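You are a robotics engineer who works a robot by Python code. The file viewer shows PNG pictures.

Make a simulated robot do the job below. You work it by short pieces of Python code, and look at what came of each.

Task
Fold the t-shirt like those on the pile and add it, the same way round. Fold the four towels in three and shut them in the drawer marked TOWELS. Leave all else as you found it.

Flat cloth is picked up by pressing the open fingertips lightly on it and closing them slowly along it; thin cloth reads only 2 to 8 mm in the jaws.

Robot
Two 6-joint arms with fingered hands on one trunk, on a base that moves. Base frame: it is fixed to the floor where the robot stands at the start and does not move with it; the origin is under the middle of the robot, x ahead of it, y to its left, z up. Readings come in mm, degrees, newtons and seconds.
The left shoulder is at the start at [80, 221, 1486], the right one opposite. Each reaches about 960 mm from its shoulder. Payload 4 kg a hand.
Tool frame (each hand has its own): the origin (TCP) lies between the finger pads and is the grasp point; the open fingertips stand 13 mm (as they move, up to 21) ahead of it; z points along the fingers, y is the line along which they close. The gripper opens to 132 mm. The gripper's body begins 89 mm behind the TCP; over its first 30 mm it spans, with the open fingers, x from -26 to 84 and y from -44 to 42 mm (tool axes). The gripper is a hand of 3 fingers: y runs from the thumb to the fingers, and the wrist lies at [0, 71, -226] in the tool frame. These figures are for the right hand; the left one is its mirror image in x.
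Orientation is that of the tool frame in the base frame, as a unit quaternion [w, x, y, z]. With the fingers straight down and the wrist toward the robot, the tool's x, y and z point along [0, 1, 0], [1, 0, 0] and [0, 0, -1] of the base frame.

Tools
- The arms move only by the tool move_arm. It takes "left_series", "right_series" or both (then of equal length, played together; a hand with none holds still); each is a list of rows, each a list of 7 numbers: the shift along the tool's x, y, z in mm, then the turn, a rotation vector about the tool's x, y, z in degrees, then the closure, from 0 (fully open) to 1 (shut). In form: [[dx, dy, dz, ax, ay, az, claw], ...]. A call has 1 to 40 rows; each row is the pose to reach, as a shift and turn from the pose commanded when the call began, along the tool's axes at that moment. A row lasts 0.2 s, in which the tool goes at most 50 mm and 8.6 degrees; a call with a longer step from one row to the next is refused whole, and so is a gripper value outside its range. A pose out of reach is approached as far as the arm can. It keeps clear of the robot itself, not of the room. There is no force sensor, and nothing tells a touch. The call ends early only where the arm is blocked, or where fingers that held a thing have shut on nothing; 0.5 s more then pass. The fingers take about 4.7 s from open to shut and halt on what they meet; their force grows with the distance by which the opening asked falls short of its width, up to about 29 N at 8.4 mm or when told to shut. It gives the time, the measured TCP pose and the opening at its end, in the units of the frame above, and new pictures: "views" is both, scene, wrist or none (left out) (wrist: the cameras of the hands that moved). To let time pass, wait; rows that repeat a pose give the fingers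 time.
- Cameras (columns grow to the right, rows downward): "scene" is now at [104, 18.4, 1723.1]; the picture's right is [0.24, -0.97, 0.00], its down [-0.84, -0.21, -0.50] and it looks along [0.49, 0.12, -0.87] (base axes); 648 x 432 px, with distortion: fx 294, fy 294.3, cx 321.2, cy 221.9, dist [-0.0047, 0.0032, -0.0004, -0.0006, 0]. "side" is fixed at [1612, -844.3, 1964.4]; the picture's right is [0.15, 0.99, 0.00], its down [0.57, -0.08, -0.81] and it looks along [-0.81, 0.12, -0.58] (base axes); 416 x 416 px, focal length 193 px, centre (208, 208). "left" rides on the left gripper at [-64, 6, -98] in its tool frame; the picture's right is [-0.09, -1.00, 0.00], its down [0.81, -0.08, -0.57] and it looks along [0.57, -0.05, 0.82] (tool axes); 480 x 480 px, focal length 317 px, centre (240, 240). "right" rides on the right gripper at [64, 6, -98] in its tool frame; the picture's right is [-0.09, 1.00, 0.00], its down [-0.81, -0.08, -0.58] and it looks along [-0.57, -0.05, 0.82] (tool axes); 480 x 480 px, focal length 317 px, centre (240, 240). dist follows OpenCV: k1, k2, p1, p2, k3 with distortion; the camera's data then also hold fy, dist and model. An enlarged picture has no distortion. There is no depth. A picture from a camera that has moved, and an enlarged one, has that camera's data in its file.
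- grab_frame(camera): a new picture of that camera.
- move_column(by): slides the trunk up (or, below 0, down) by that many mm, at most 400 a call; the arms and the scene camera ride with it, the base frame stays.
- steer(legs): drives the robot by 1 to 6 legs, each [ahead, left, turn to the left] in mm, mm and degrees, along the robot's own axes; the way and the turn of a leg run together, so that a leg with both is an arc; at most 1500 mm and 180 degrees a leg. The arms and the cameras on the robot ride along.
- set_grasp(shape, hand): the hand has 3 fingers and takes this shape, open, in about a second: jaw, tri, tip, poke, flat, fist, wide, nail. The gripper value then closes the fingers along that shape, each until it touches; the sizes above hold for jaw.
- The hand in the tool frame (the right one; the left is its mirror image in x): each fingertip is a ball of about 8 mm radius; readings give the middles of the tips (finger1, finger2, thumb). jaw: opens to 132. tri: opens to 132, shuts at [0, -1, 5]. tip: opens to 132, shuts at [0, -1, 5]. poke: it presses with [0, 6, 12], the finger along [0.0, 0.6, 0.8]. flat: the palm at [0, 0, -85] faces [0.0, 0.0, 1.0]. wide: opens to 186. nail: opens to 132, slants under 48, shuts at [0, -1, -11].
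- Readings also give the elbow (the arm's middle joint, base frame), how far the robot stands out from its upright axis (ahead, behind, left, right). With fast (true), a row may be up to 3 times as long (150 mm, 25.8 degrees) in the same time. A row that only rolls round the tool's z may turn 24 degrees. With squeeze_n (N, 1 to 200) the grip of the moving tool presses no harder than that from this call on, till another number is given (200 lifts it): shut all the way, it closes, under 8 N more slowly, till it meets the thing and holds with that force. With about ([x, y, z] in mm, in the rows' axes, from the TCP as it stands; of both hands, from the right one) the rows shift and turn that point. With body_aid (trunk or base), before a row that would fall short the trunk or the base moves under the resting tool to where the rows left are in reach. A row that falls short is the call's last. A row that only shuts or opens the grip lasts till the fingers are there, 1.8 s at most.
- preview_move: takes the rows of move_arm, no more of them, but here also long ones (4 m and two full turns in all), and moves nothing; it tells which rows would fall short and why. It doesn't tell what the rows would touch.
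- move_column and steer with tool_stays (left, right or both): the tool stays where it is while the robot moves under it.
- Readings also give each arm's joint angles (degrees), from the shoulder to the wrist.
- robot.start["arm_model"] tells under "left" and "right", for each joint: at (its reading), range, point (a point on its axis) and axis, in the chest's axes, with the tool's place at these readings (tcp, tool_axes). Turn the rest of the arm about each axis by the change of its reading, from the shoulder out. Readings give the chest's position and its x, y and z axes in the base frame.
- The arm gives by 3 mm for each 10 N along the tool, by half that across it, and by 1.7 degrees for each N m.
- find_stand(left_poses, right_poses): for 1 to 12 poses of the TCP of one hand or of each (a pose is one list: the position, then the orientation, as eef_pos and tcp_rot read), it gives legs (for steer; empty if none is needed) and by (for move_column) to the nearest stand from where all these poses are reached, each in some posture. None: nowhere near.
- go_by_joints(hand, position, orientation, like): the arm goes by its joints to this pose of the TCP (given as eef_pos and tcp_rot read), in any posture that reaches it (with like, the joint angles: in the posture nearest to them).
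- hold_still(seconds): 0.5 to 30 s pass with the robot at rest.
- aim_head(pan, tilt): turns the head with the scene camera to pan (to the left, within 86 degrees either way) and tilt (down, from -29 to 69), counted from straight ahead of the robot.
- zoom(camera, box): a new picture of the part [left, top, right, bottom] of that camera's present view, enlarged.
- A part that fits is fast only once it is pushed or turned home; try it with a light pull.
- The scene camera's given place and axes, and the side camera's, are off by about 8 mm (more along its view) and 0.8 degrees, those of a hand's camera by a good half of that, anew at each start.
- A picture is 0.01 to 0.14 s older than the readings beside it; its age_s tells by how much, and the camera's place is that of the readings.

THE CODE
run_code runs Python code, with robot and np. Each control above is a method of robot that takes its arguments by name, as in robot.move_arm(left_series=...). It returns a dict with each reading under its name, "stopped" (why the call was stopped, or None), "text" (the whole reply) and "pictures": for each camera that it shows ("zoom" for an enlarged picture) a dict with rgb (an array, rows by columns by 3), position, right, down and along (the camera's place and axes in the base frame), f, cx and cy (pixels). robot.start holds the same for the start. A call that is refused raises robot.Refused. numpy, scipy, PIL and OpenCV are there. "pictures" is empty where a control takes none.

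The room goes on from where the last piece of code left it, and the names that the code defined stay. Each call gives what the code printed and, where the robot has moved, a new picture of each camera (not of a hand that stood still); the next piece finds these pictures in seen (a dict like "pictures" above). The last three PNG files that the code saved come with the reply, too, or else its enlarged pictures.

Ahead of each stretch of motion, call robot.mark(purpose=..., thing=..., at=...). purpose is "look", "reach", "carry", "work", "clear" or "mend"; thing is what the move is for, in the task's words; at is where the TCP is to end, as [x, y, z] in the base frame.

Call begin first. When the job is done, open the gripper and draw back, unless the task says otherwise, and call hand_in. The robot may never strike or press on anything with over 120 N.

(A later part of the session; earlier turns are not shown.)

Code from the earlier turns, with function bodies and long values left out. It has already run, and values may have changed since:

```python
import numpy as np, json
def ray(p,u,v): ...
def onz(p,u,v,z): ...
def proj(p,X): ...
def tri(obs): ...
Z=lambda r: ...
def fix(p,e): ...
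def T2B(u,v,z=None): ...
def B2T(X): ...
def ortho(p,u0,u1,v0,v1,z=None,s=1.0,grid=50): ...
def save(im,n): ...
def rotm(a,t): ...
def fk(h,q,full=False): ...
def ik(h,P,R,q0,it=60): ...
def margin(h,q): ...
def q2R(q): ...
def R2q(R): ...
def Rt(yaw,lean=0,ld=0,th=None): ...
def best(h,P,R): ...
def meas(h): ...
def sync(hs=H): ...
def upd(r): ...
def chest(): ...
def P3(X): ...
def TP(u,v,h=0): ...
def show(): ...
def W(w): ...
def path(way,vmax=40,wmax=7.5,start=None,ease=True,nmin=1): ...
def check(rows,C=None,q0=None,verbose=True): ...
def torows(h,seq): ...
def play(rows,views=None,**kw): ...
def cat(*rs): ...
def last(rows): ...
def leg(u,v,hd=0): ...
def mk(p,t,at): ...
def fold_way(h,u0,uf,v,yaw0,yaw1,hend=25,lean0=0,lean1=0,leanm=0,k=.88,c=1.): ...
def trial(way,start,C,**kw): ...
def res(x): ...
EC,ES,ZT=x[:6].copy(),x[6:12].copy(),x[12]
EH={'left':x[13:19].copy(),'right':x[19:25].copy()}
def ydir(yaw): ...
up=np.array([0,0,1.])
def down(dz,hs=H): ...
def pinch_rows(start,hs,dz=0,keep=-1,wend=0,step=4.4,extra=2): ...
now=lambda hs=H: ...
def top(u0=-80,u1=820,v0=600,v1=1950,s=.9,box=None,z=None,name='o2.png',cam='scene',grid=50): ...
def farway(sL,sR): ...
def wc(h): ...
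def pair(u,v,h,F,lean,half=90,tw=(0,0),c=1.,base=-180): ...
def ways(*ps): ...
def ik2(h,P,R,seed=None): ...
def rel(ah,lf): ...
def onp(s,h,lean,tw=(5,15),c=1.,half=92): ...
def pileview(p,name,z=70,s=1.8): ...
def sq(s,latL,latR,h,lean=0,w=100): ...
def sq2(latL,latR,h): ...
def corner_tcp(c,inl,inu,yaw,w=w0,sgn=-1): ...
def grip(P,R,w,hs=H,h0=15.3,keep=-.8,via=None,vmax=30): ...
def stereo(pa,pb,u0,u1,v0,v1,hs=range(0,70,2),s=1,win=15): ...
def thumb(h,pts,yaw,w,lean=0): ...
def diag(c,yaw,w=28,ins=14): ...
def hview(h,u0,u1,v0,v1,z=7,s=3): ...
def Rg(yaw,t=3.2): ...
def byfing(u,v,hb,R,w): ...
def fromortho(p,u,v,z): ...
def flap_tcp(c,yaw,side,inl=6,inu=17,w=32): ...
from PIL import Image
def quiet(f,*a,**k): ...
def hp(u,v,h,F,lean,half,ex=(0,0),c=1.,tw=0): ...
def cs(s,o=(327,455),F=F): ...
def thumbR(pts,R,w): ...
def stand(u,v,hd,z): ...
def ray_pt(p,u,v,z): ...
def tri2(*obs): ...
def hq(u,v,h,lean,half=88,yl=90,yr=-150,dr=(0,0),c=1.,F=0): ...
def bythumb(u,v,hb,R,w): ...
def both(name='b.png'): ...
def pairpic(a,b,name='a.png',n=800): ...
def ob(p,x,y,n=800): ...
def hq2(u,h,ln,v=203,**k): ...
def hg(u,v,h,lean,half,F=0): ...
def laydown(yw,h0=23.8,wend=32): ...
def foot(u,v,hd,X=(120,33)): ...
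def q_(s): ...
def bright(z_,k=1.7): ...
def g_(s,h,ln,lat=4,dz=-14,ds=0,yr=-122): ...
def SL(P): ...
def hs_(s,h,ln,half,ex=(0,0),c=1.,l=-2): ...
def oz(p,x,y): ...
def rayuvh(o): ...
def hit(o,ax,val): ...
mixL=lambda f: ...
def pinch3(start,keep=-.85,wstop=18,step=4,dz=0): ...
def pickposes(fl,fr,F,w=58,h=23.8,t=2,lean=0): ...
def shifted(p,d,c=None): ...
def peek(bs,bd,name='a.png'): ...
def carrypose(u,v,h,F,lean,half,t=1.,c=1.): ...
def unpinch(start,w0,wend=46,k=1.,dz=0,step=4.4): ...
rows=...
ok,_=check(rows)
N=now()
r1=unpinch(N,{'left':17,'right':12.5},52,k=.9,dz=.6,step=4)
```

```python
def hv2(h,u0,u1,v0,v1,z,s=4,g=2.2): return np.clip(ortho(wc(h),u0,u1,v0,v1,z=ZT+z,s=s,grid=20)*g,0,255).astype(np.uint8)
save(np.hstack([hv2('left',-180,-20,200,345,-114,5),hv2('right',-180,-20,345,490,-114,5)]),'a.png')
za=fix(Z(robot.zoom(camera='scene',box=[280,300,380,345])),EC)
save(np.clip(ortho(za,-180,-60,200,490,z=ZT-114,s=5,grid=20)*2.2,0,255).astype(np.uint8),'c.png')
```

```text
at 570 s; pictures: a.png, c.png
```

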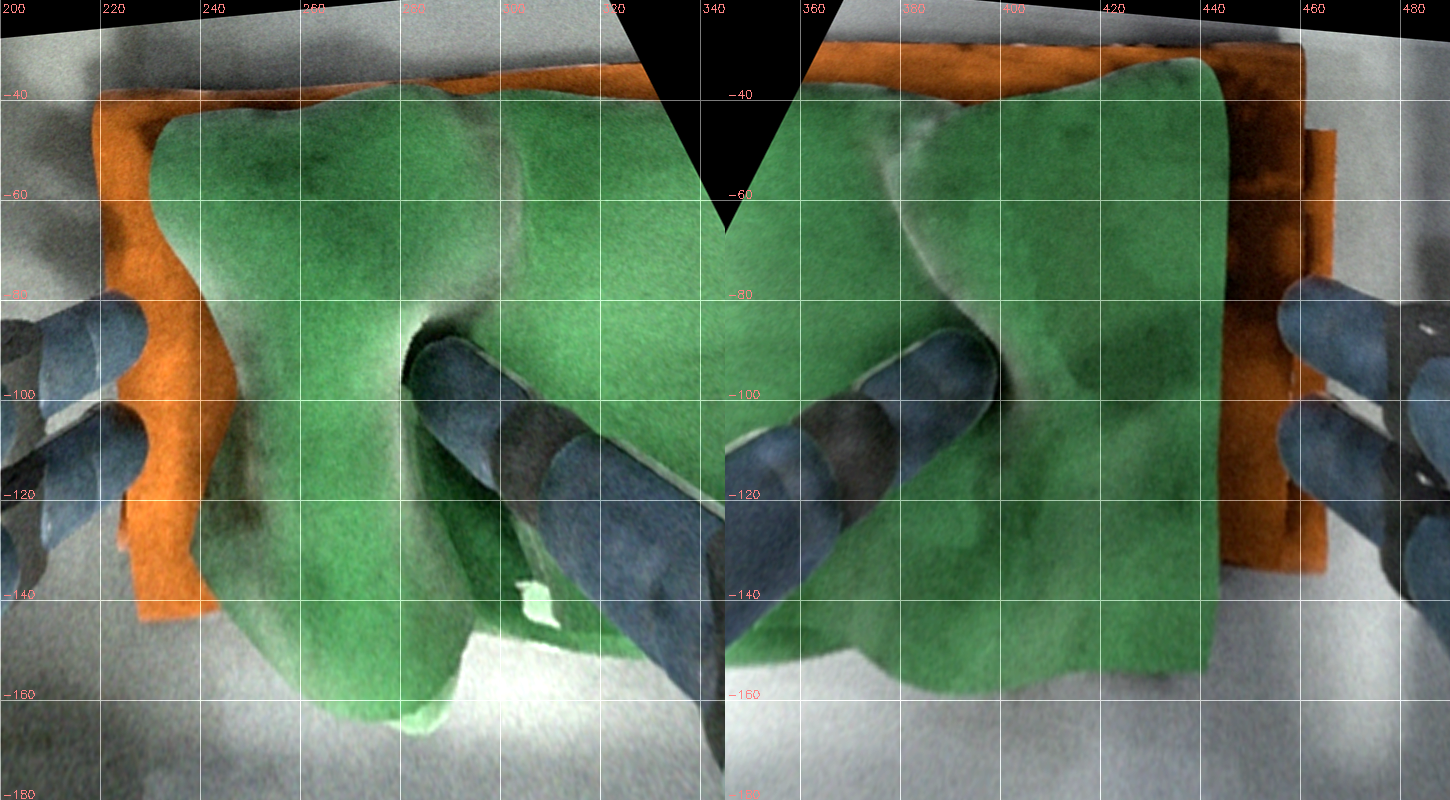

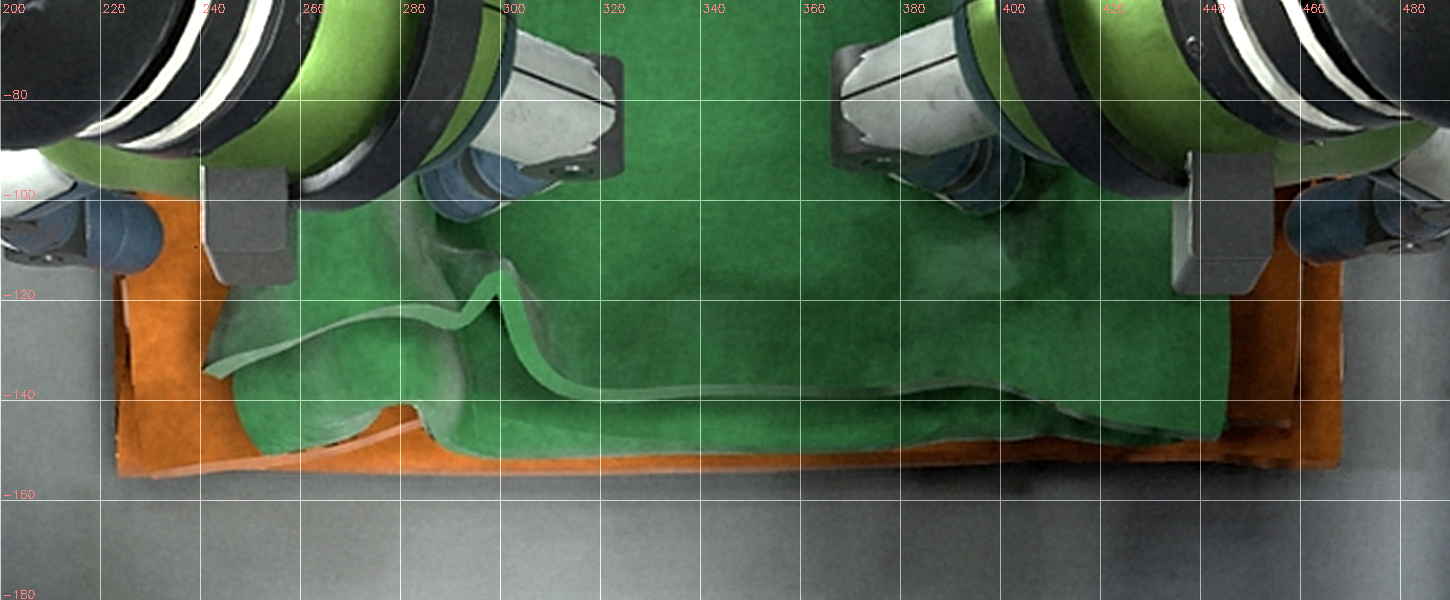

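```python
def byfinger(hnd,u,v,hb,t,w,lean=1.5,F=0):
    yw=F+90 if hnd=='left' else F-90
    R=rotm(np.cross([0,0,-1.],ydir(F)),np.radians(lean))@Rg(yw,t)
    return (TP(u,v,hb)-R@np.array([0,(w+16)/2,5.]),R,W(w))
def fp(u,vl,vr,hb,t,w,**k): return {'left':byfinger('left',u,vl,hb,t,w,**k),'right':byfinger('right',u,vr,hb,t,w,**k)}
r1=path(ways(fp(-96,232,456,-84,-4,42),fp(-96,258,428,-77,-10,28),fp(-96,262,421,-90,-12,26)),vmax=16)
r2=path(ways(fp(-96,258,423,-104,-12,26),fp(-96,253,428,-111.5,-12,26),fp(-96,245,441,-112,-12,26),fp(-96,238,452,-112,-12,26)),start=last(r1),vmax=5.5,ease=False)
rows=cat(r1,r2);ok,_=check(rows)
print([P3(a[0]).round(0).tolist() for a in rows['left']]);print([P3(a[0]).round(0).tolist() for a in rows['right']])
if ok:
    mk('mend','green towel',rows['right'][-1][0])
    play(rows);show()
    save(np.hstack([hv2('left',-180,-20,200,345,-114,5),hv2('right',-180,-20,345,490,-114,5)]),'a.png')
    za=fix(Z(robot.zoom(camera='scene',box=[280,300,380,345])),EC)
    save(np.clip(ortho(za,-180,-60,200,490,z=ZT-114,s=5,grid=20)*2.2,0,255).astype(np.uint8),'c.png')
```

```text
left n 17 bad [] margin 36 dq 2 elbow h 199 end q [-6, -13, 0, 93, 53, -79, 84]
right n 17 bad [] margin 33 dq 2 elbow h 199 end q [-1, -13, 0, 93, 53, -82, 82]
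arm-arm 120
[[-95.0, 258.0, -97.0], [-96.0, 259.0, -86.0], [-96.0, 260.0, -77.0], [-96.0, 265.0, -73.0], [-96.0, 272.0, -70.0], [-96.0, 279.0, -68.0], [-96.0, 281.0, -75.0], [-96.0, 282.0, -81.0], [-96.0, 281.0, -86.0], [-96.0, 279.0, -91.0], [-96.0, 277.0, -96.0], [-96.0, 274.0, -101.0], [-96.0, 271.0, -102.0], [-96.0, 268.0, -103.0], [-96.0, 264.0, -103.0], [-96.0, 261.0, -103.0], [-96.0, 258.0, -103.0]]
[[-94.0, 430.0, -97.0], [-95.0, 429.0, -86.0], [-96.0, 428.0, -77.0], [-97.0, 423.0, -73.0], [-96.0, 415.0, -70.0], [-96.0, 408.0, -68.0], [-96.0, 403.0, -75.0], [-96.0, 401.0, -81.0], [-96.0, 402.0, -86.0], [-96.0, 403.0, -91.0], [-96.0, 404.0, -96.0], [-96.0, 407.0, -101.0], [-96.0, 411.0, -102.0], [-96.0, 416.0, -103.0], [-96.0, 422.0, -103.0], [-96.0, 427.0, -103.0], [-96.0, 432.0, -103.0]]
left uvh [ -96.4  257.1 -103.7] err [-0.2  0.3 -1. ] w 27.7 tips [[-11.7, 20.7, 4.6], [11.9, 20.8, 5.9], [0.6, -23.4, 3.7]] q [-6, -13, 0, 93, 53, -78, 85]
right uvh [ -95.9  432.5 -102.9] err [ 0.4  0.1 -0.2] w 27.0 tips [[12.7, 22.0, 6.3], [-11.4, 21.9, 6.5], [-0.7, -22.9, 4.5]] q [-2, -13, 0, 94, 52, -82, 82]
robot uv [-461.  332.] hd -0.2 chest 1370.3 t 574.1
at 574 s; pictures: scene, right, left, side, a.png, c.png
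```

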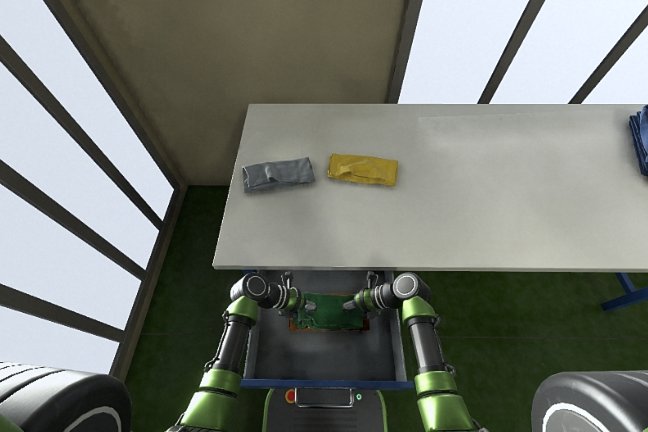

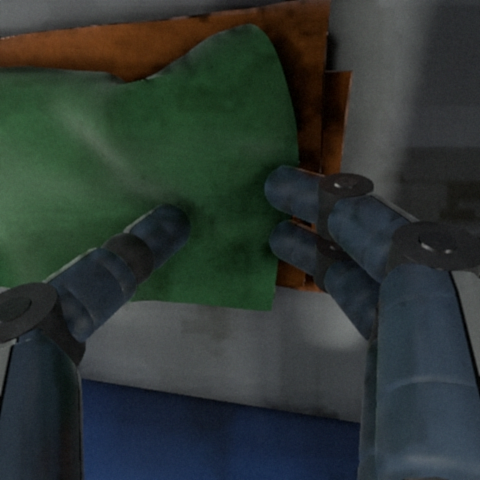

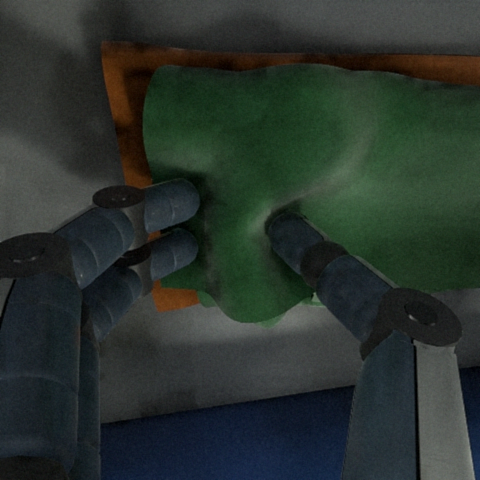

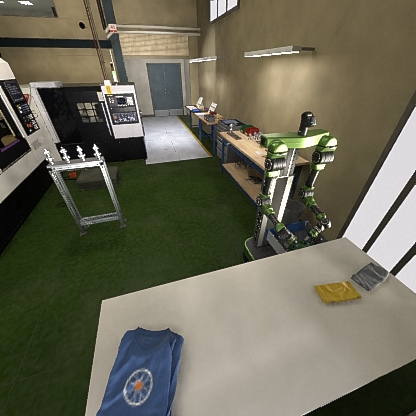

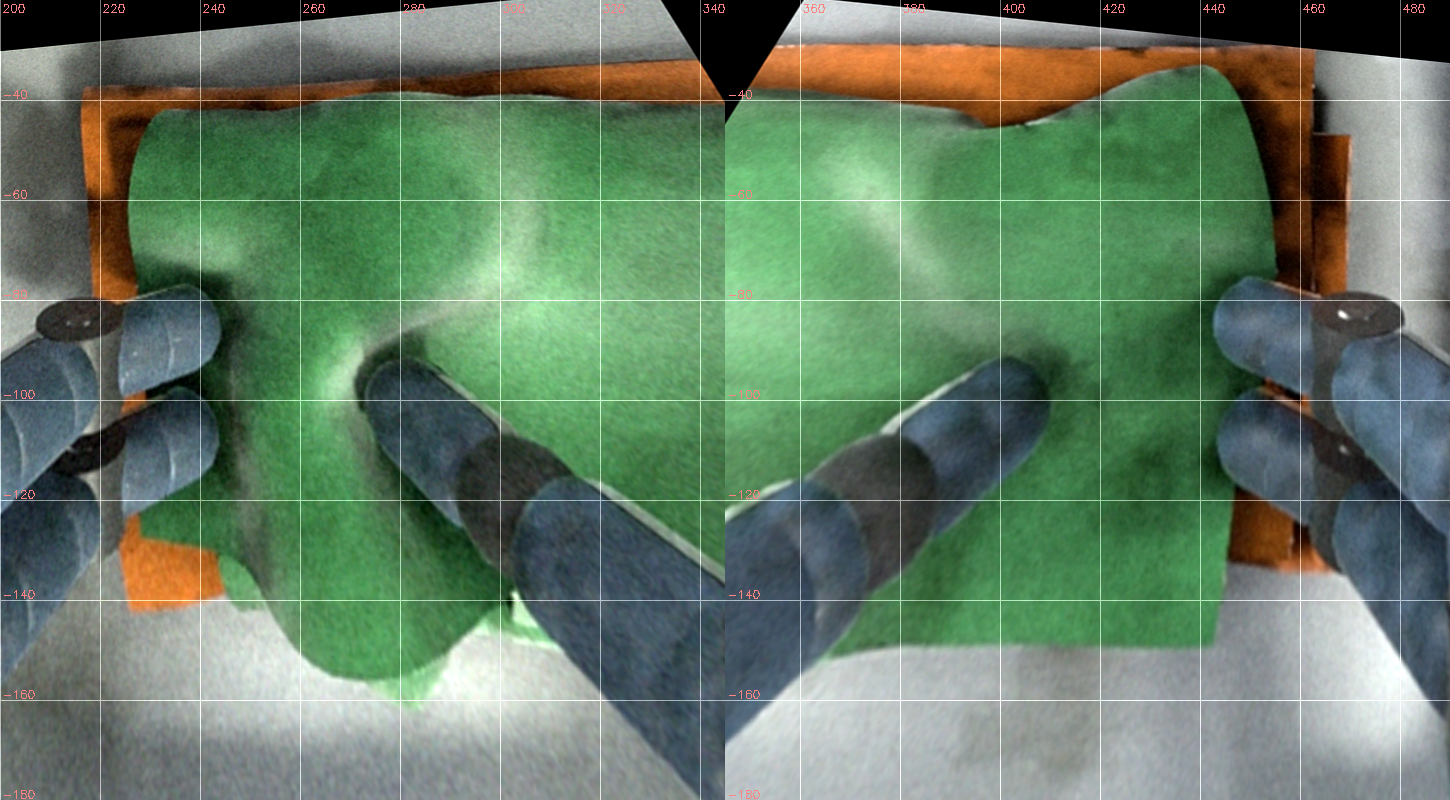

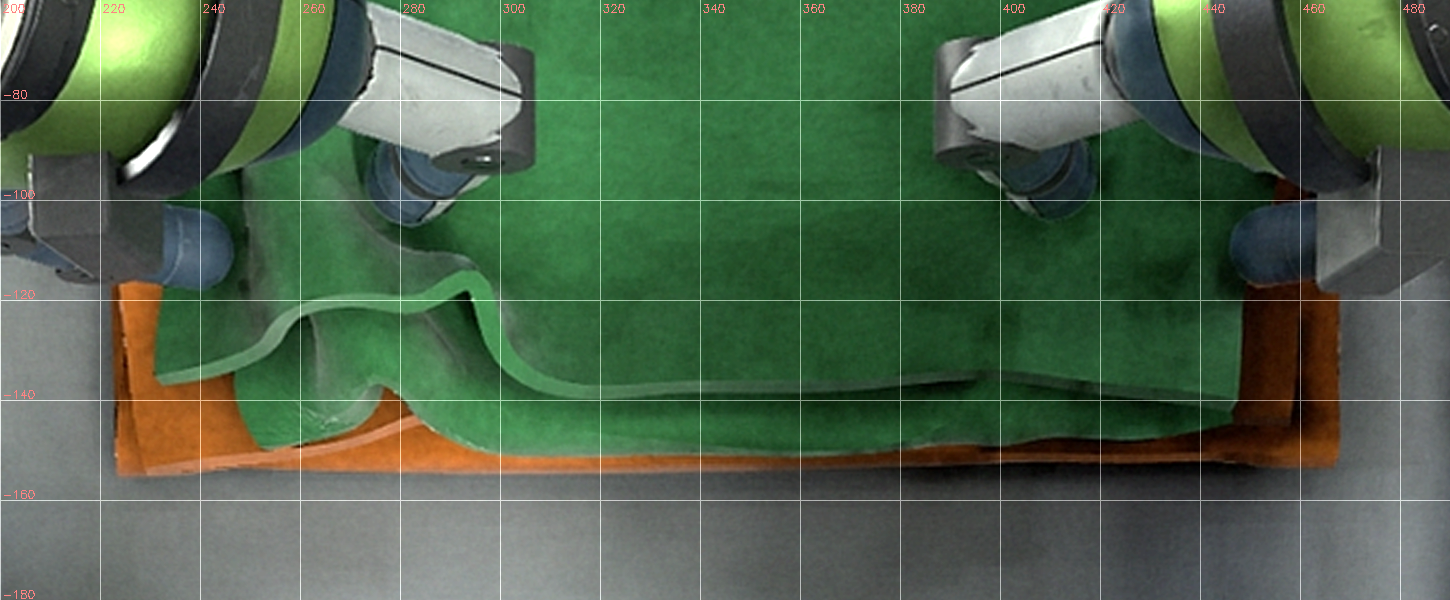

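```python
tg=byfinger('left',-96,205,-72,-6,44)
rows=path({'left':[byfinger('left',-96,232,-96,-11,30),tg]},vmax=18)
ok,_=check(rows)
play(rows);show()
pl=wc('left')
za=fix(Z(robot.zoom(camera='scene',box=[283,290,343,335])),EC)
zl=fix(Z(robot.zoom(camera='left',box=[130,0,430,300])),EH['left'])
br=lambda p,g=2.3:np.clip(p['rgb']*g,0,255).astype(np.uint8)
Image.fromarray(np.hstack([np.array(Image.fromarray(br(zl)).resize((800,800),Image.BICUBIC)),np.array(Image.fromarray(br(za)).resize((1200,800),Image.BICUBIC))])).save('a.png')
```

```text
left n 6 bad [] margin 31 dq 3 elbow h 199 end q [-5, -14, 0, 103, 46, -84, 92]
left uvh [-96.8 233.7 -64.4] err [-0.7  0.5 -0.5] w 42.5 tips [[-12.6, 30.2, 5.7], [11.9, 29.7, 5.4], [-0.6, -30.3, 3.7]] q [-6, -15, 0, 103, 46, -84, 92]
right uvh [ -95.8  432.4 -102.9] err [ 0.5  0.2 -0.2] w 26.3 tips [[12.5, 20.3, 5.1], [-11.8, 20.6, 5.3], [0.1, -21.6, 4.0]] q [-2, -13, 0, 94, 52, -82, 82]
robot uv [-461.  332.] hd -0.2 chest 1370.3 t 576.0
at 576 s; pictures: scene, left, side, a.png
```

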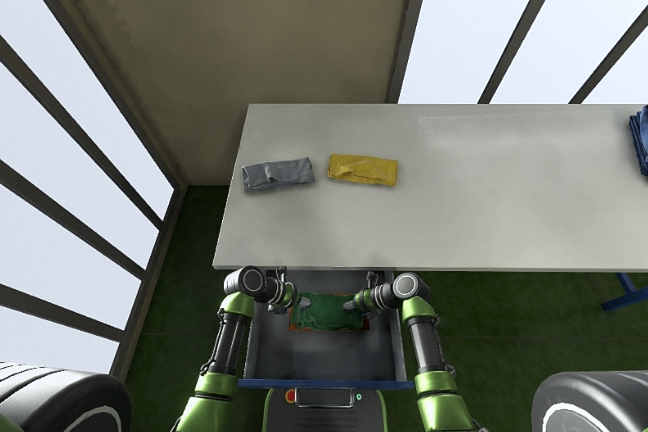

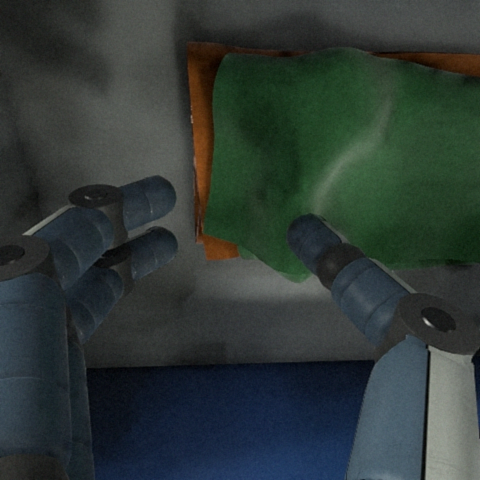

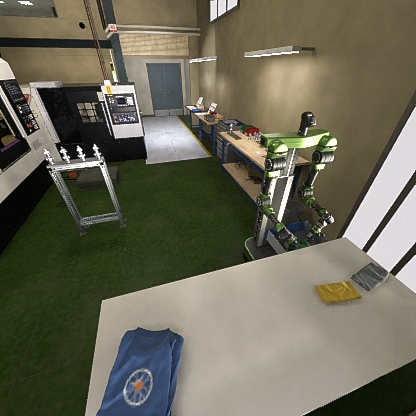

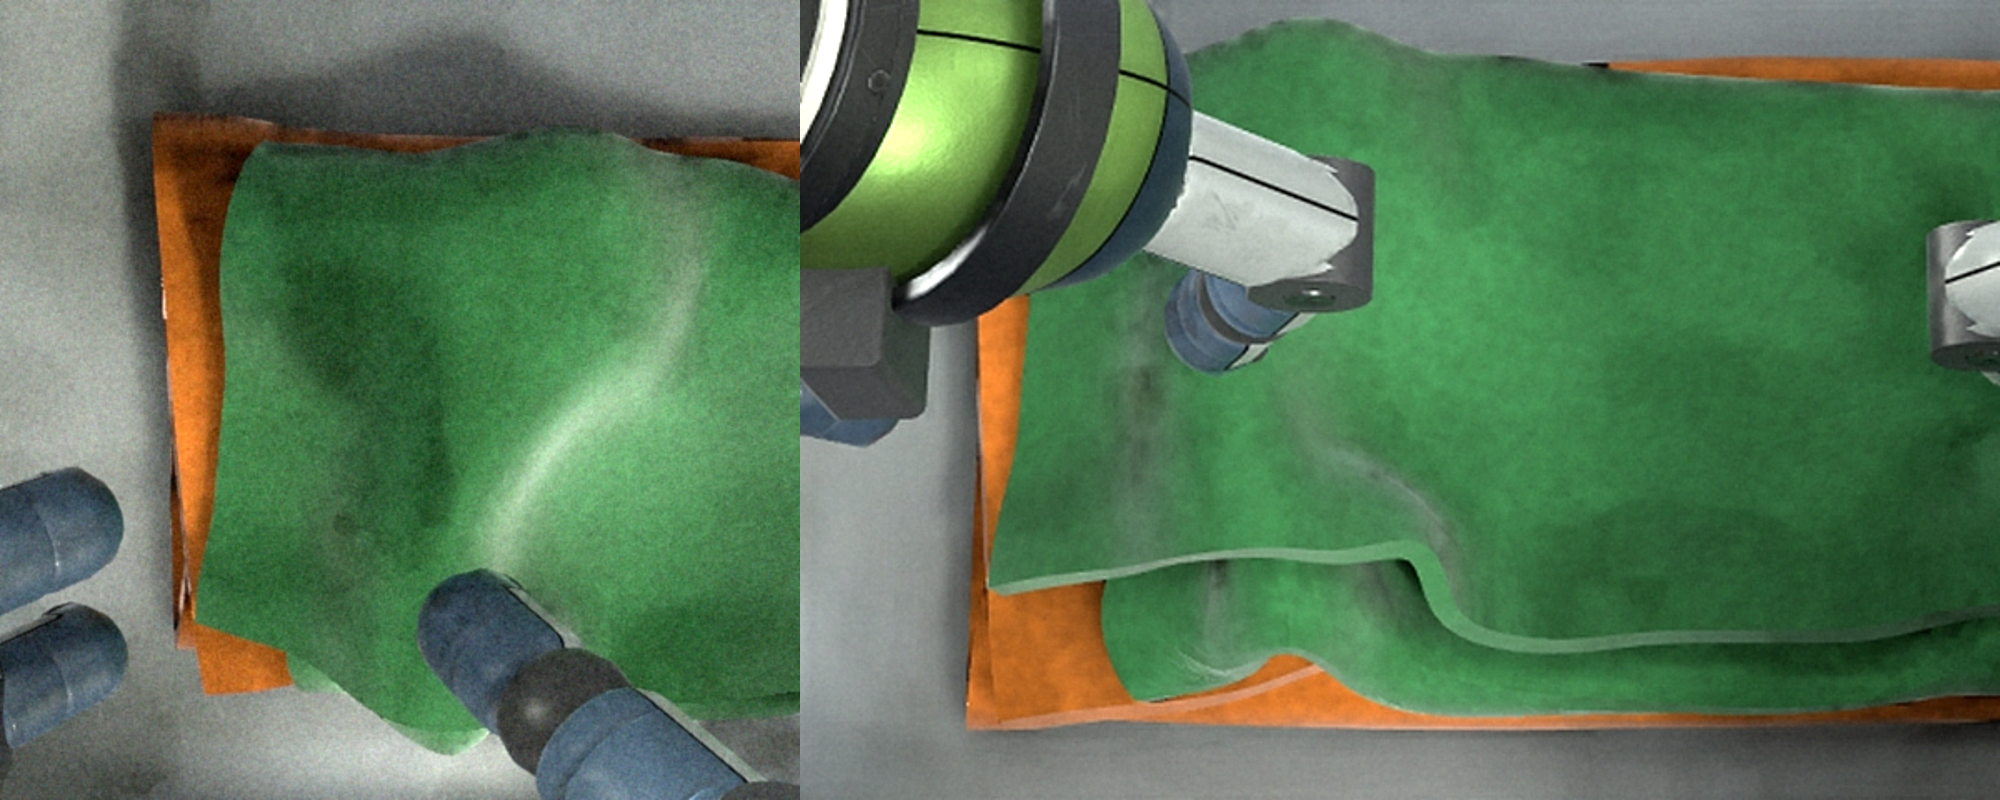

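```python
a=np.clip(ortho(pl,-170,-20,200,340,z=ZT-104,s=5,grid=20)*2.2,0,255).astype(np.uint8)
b=np.clip(ortho(za,-170,-20,200,340,z=ZT-104,s=5,grid=20)*2.2,0,255).astype(np.uint8)
save(np.hstack([a,b]),'a.png')
def oq(p,x,y,W_,H_): h_,w_=p['rgb'].shape[:2];return (p,(x+.5)*w_/W_-.5,(y+.5)*h_/H_-.5)
print('flap corner',tri2(oq(zl,195,622,800,800),oq(za,190,585,1200,800)))
print('orange flap corner',tri2(oq(zl,205,693,800,800),oq(za,192,725,1200,800)))
print('low corner',tri2(oq(zl,292,682,800,800),oq(za,335,698,1200,800)))
print('crest',tri2(oq(zl,445,752,800,800),oq(za,500,550,1200,800)))
```

```text
flap corner (array([-130.3,  223.9, -119.9]), [1.4, 1.4])
orange flap corner (array([-152.6,  226.1, -123.9]), [0.7, 0.7])
low corner (array([-148.6,  248.2, -123.9]), [2.7, 2.7])
crest (array([-134.6,  275.3,  -84.8]), [5.5, 5.5])
at 576 s; pictures: a.png
```

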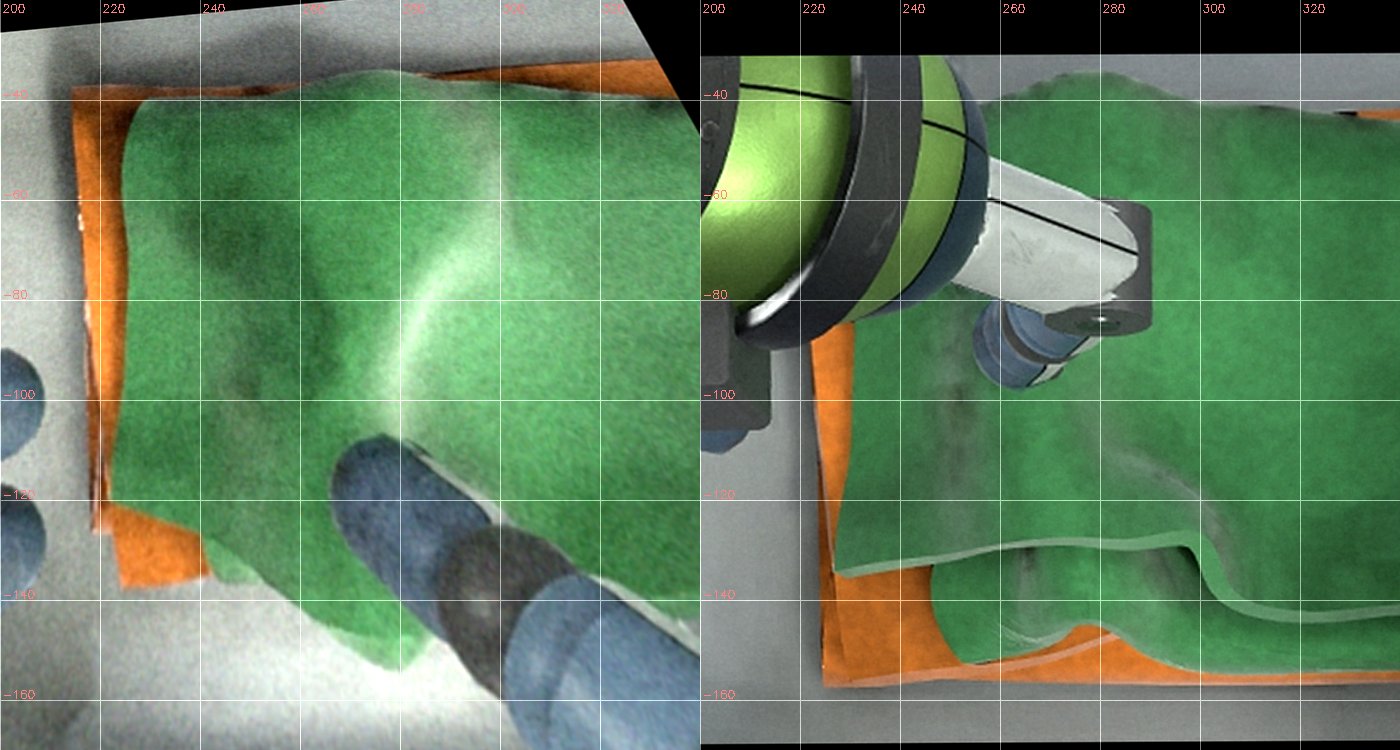

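```python
def bythumb2(hnd,u,v,hb,t,w,lean=1.5,F=0):
    yw=F+90 if hnd=='left' else F-90
    R=rotm(np.cross([0,0,-1.],ydir(F)),np.radians(lean))@Rg(yw,t)
    return (TP(u,v,hb)-R@np.array([0,-(w+18)/2,4.]),R,W(w))
way={'left':[byfinger('left',-104,232,-76,-3,47),byfinger('left',-105,238,-98,-2,47),byfinger('left',-105,238,-114,-2,47)],
     'right':[bythumb2('right',-96,410,-100,-4,26),bythumb2('right',-96,410,-106,4,26),bythumb2('right',-96,410,-113.5,10,26)]}
r1=path(way,vmax=16)
E=last(r1)
r2=pinch3(E,keep=.1,wstop=16);r2['right']=[E['right']]*len(r2['left'])
rows=cat(r1,r2);ok,_=check(rows)
if ok:
    mk('mend','green towel',rows['left'][-1][0])
    play(rows);show()
    both('c.png')
    za=fix(Z(robot.zoom(camera='scene',box=[283,290,373,350])),EC);Image.fromarray(br(za)).resize((1296,864),Image.BICUBIC).save('a.png')
```

```text
left n 19 bad [] margin 32 dq 3 elbow h 200 end q [-15, -13, 0, 95, 42, -73, 95]
right n 19 bad [] margin 33 dq 5 elbow h 198 end q [-18, -12, 0, 96, 29, -75, 103]
arm-arm 148
left uvh [-105.3  268.1 -107.9] err [-0.1 -0.4  0. ] w 20.5 tips [[-12.0, 10.9, 1.6], [12.0, 10.1, 1.3], [-0.4, -15.6, 2.4]] q [-16, -14, 0, 96, 42, -72, 95]
right uvh [ -95.5  430.5 -104.4] err [0.7 0.5 1.3] w 22.3 tips [[12.5, 16.4, 4.0], [-11.2, 16.0, 5.2], [-0.4, -20.4, 3.0]] q [-18, -12, 0, 97, 29, -75, 103]
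robot uv [-461.  332.] hd -0.2 chest 1370.3 t 580.8
at 581 s; pictures: scene, right, left, side, c.png, a.png
```

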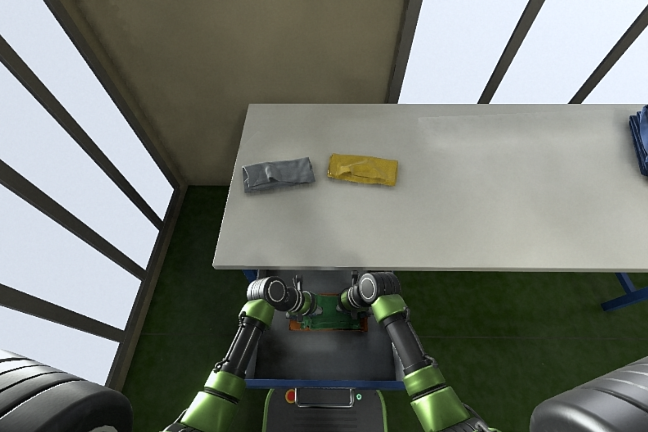

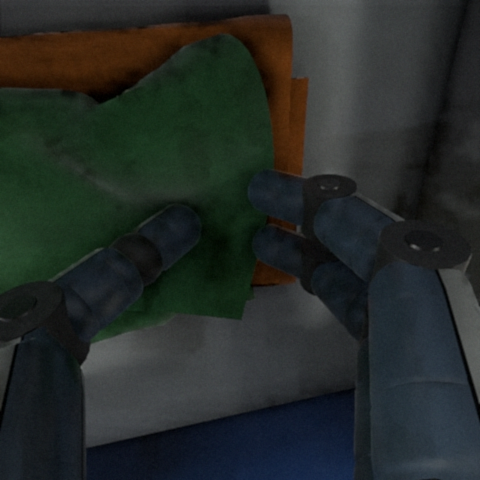

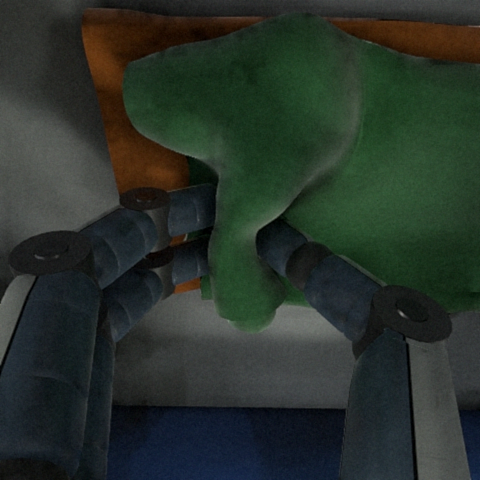

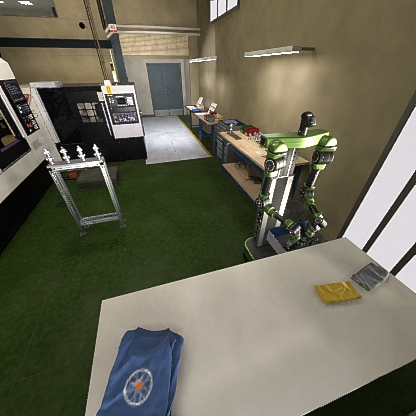

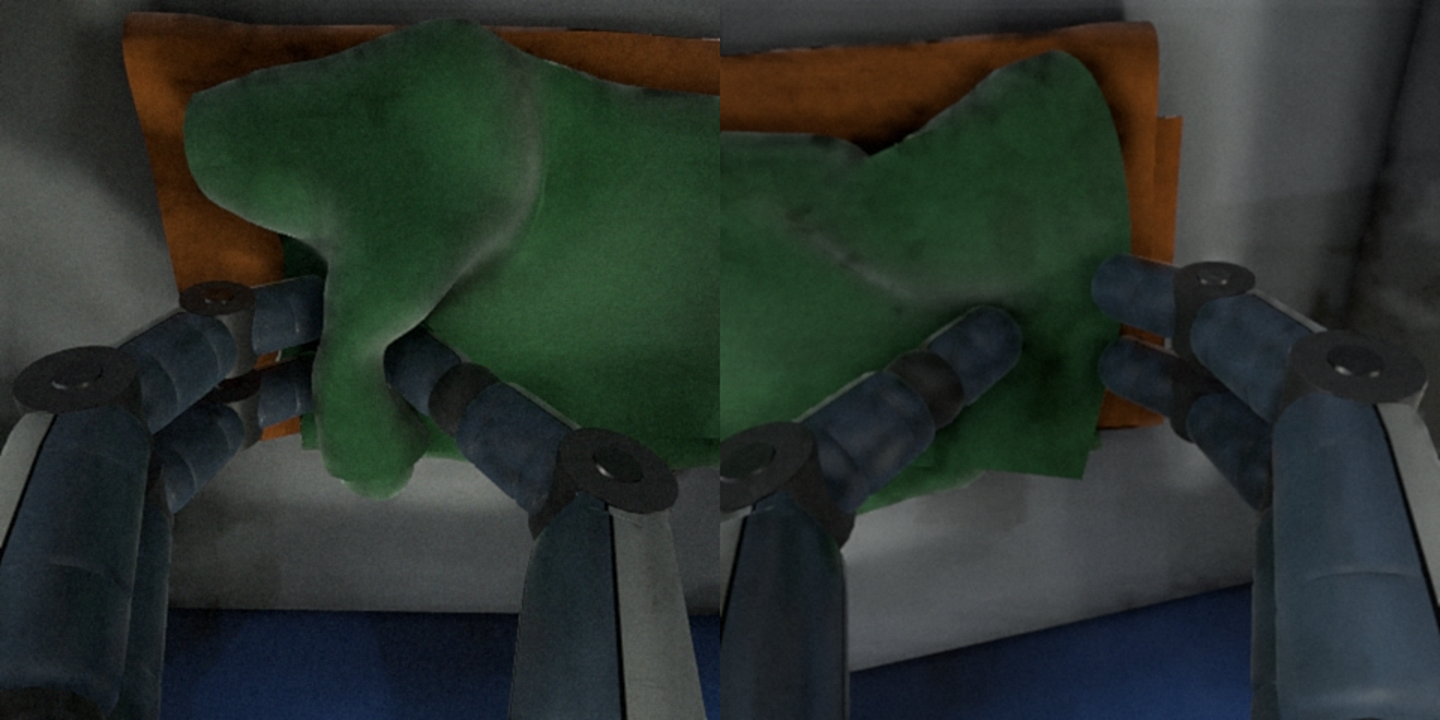

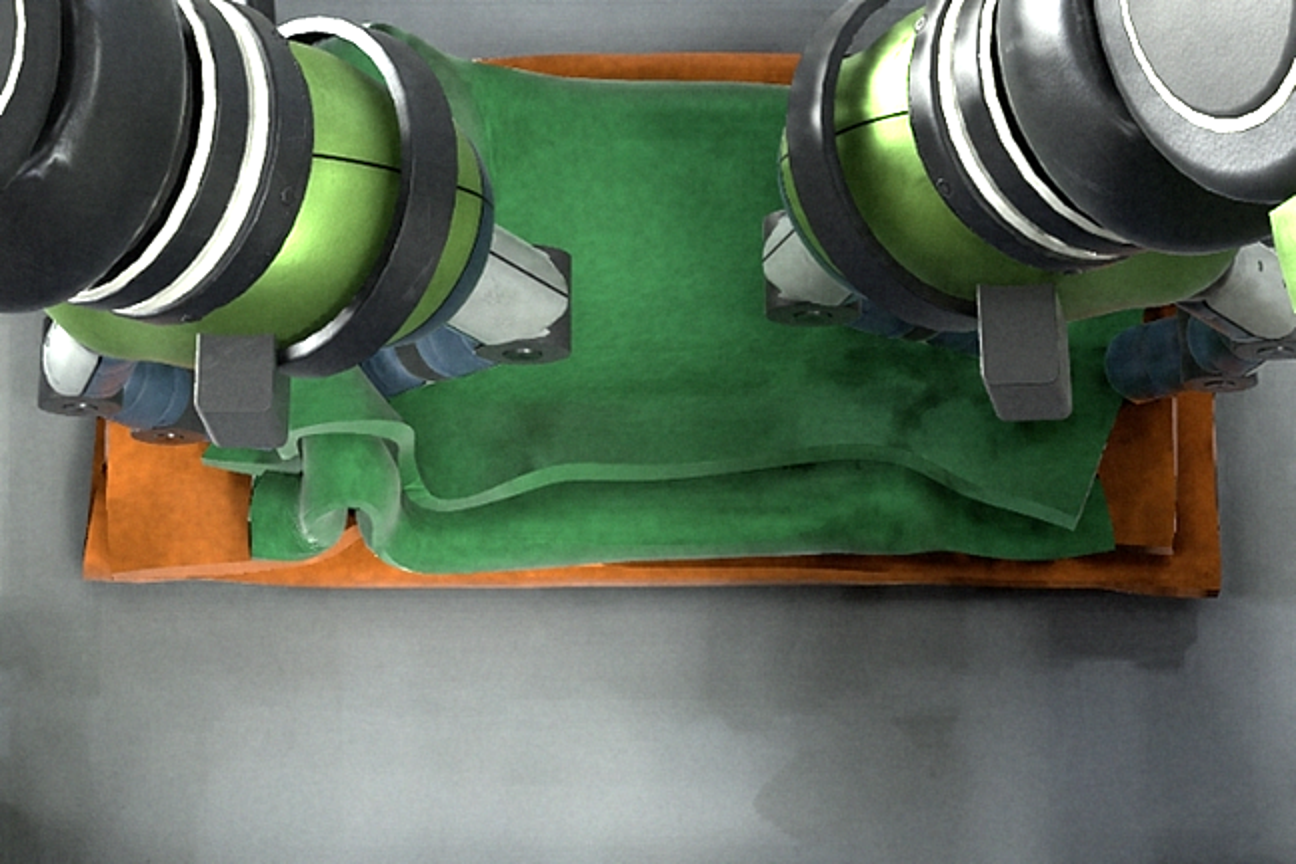

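```python
P,R,c=now()['left'];yo=ydir(90)
r1={'left':[(P+up*7,R,1.),(P+up*14,R,1.),(P+up*19,R,1.)]}
play(r1)
r2={'left':[(P+up*20,R,W(14))]*2+[(P+up*20+yo*d+ydir(0)*d*.12,R,W(14)) for d in (3,7,12,17,22,27)]}
play(r2,squeeze_n=1.5);show()
both('c.png')
za=fix(Z(robot.zoom(camera='scene',box=[278,290,368,350])),EC);Image.fromarray(br(za)).resize((1296,864),Image.BICUBIC).save('a.png')
```

```text
left uvh [-102.2  240.4  -88.7] err [-0.3  0.3 -0.8] w 16.2 tips [[-12.4, 15.1, 4.4], [12.3, 13.7, 4.3], [0.4, -17.1, 3.9]] q [-10, -15, 0, 100, 42, -79, 93]
right uvh [ -95.3  430.5 -104.5] err [0.9 0.6 1.2] w 21.2 tips [[12.3, 17.6, 5.0], [-11.8, 16.8, 4.7], [-0.6, -20.0, 3.9]] q [-18, -12, 0, 97, 29, -75, 103]
robot uv [-461.  332.] hd -0.2 chest 1370.3 t 583.9
at 584 s; pictures: scene, left, side, c.png, a.png
```

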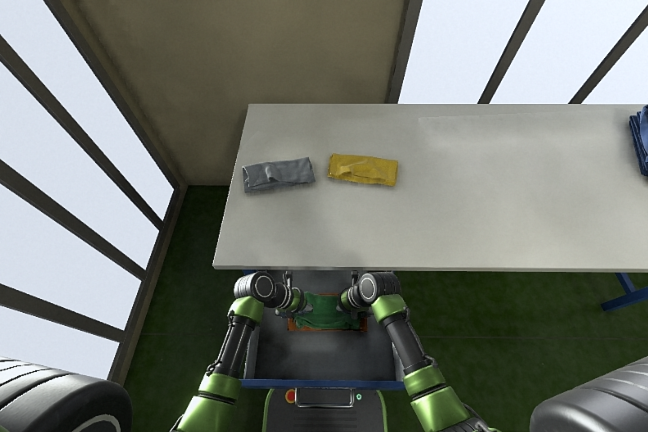

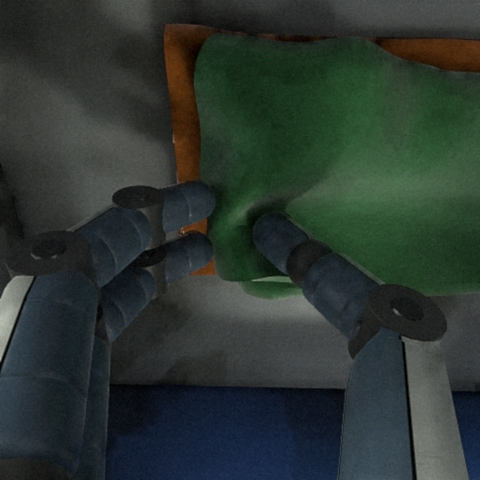

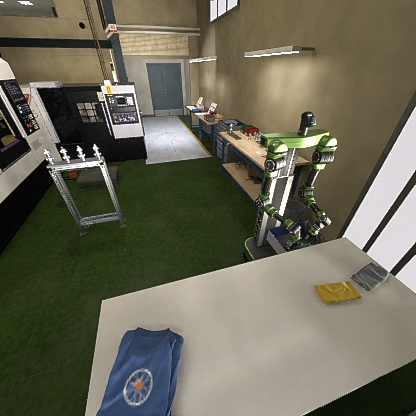

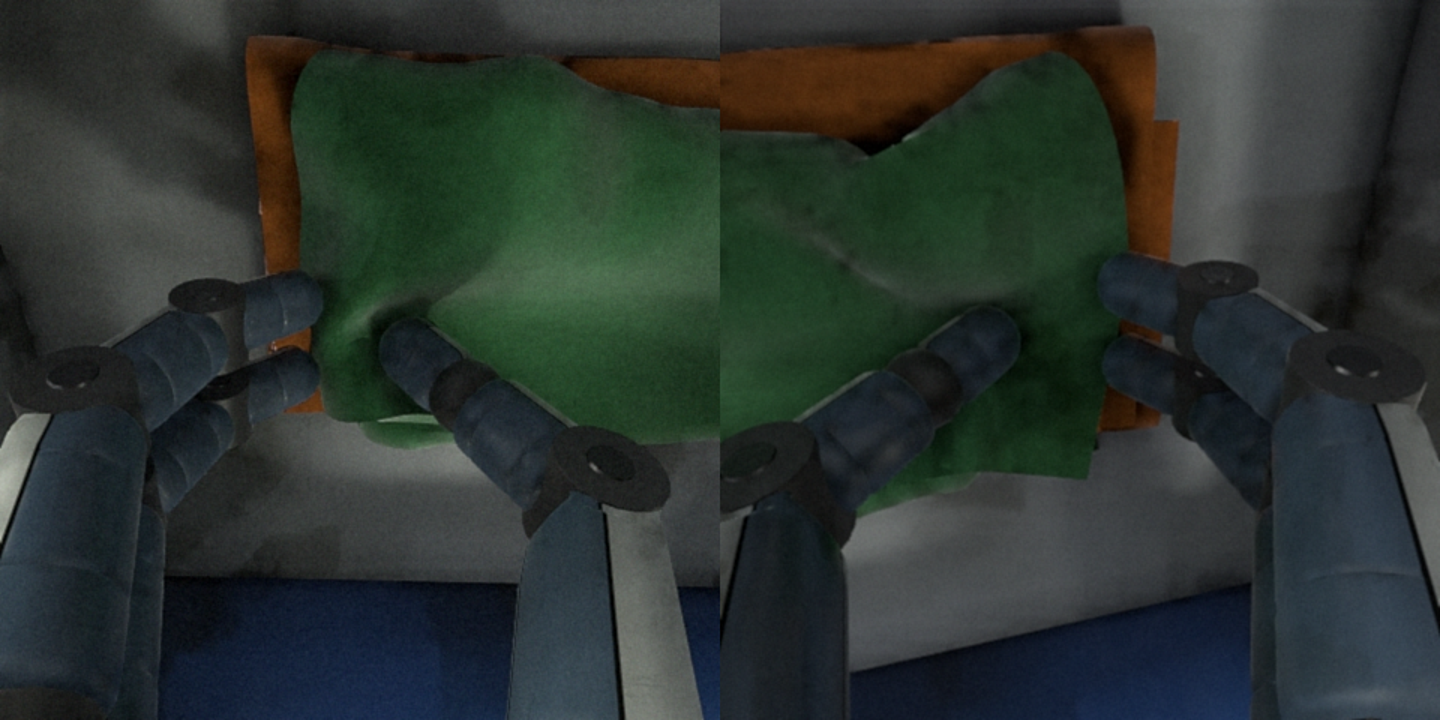

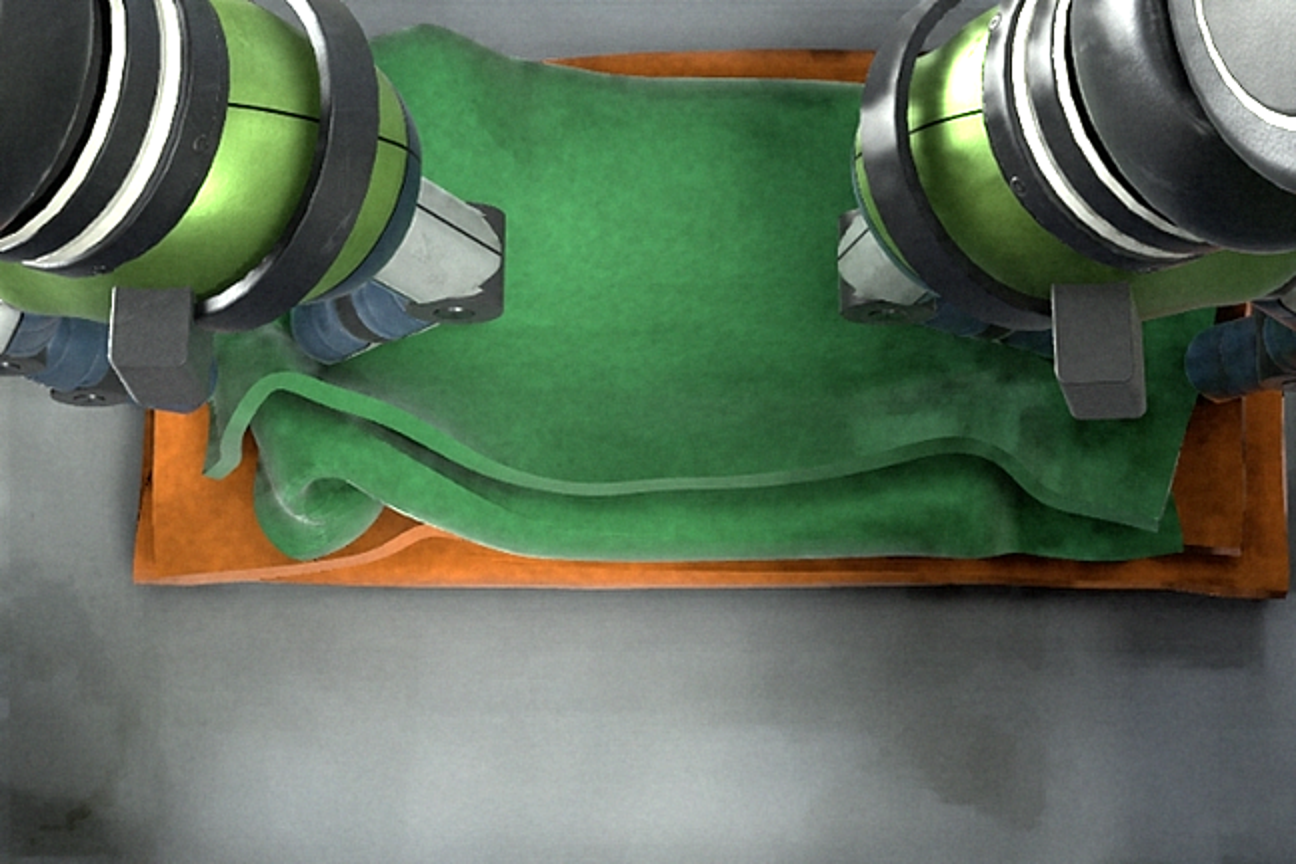

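```python
zb=fix(Z(robot.zoom(camera='side',box=[283,228,323,268])),ES)
za=fix(Z(robot.zoom(camera='scene',box=[286,308,322,332])),EC)
Image.fromarray(np.hstack([np.array(Image.fromarray(br(za,2.2)).resize((1080,720),Image.BICUBIC)),np.array(Image.fromarray(br(zb,2.5)).resize((720,720),Image.BICUBIC))])).save('a.png')
zl=fix(Z(robot.zoom(camera='left',box=[160,160,340,340])),EH['left'])
Image.fromarray(br(zl,2.5)).resize((800,800),Image.BICUBIC).save('c.png')
```

```text
at 584 s; pictures: a.png, c.png
```

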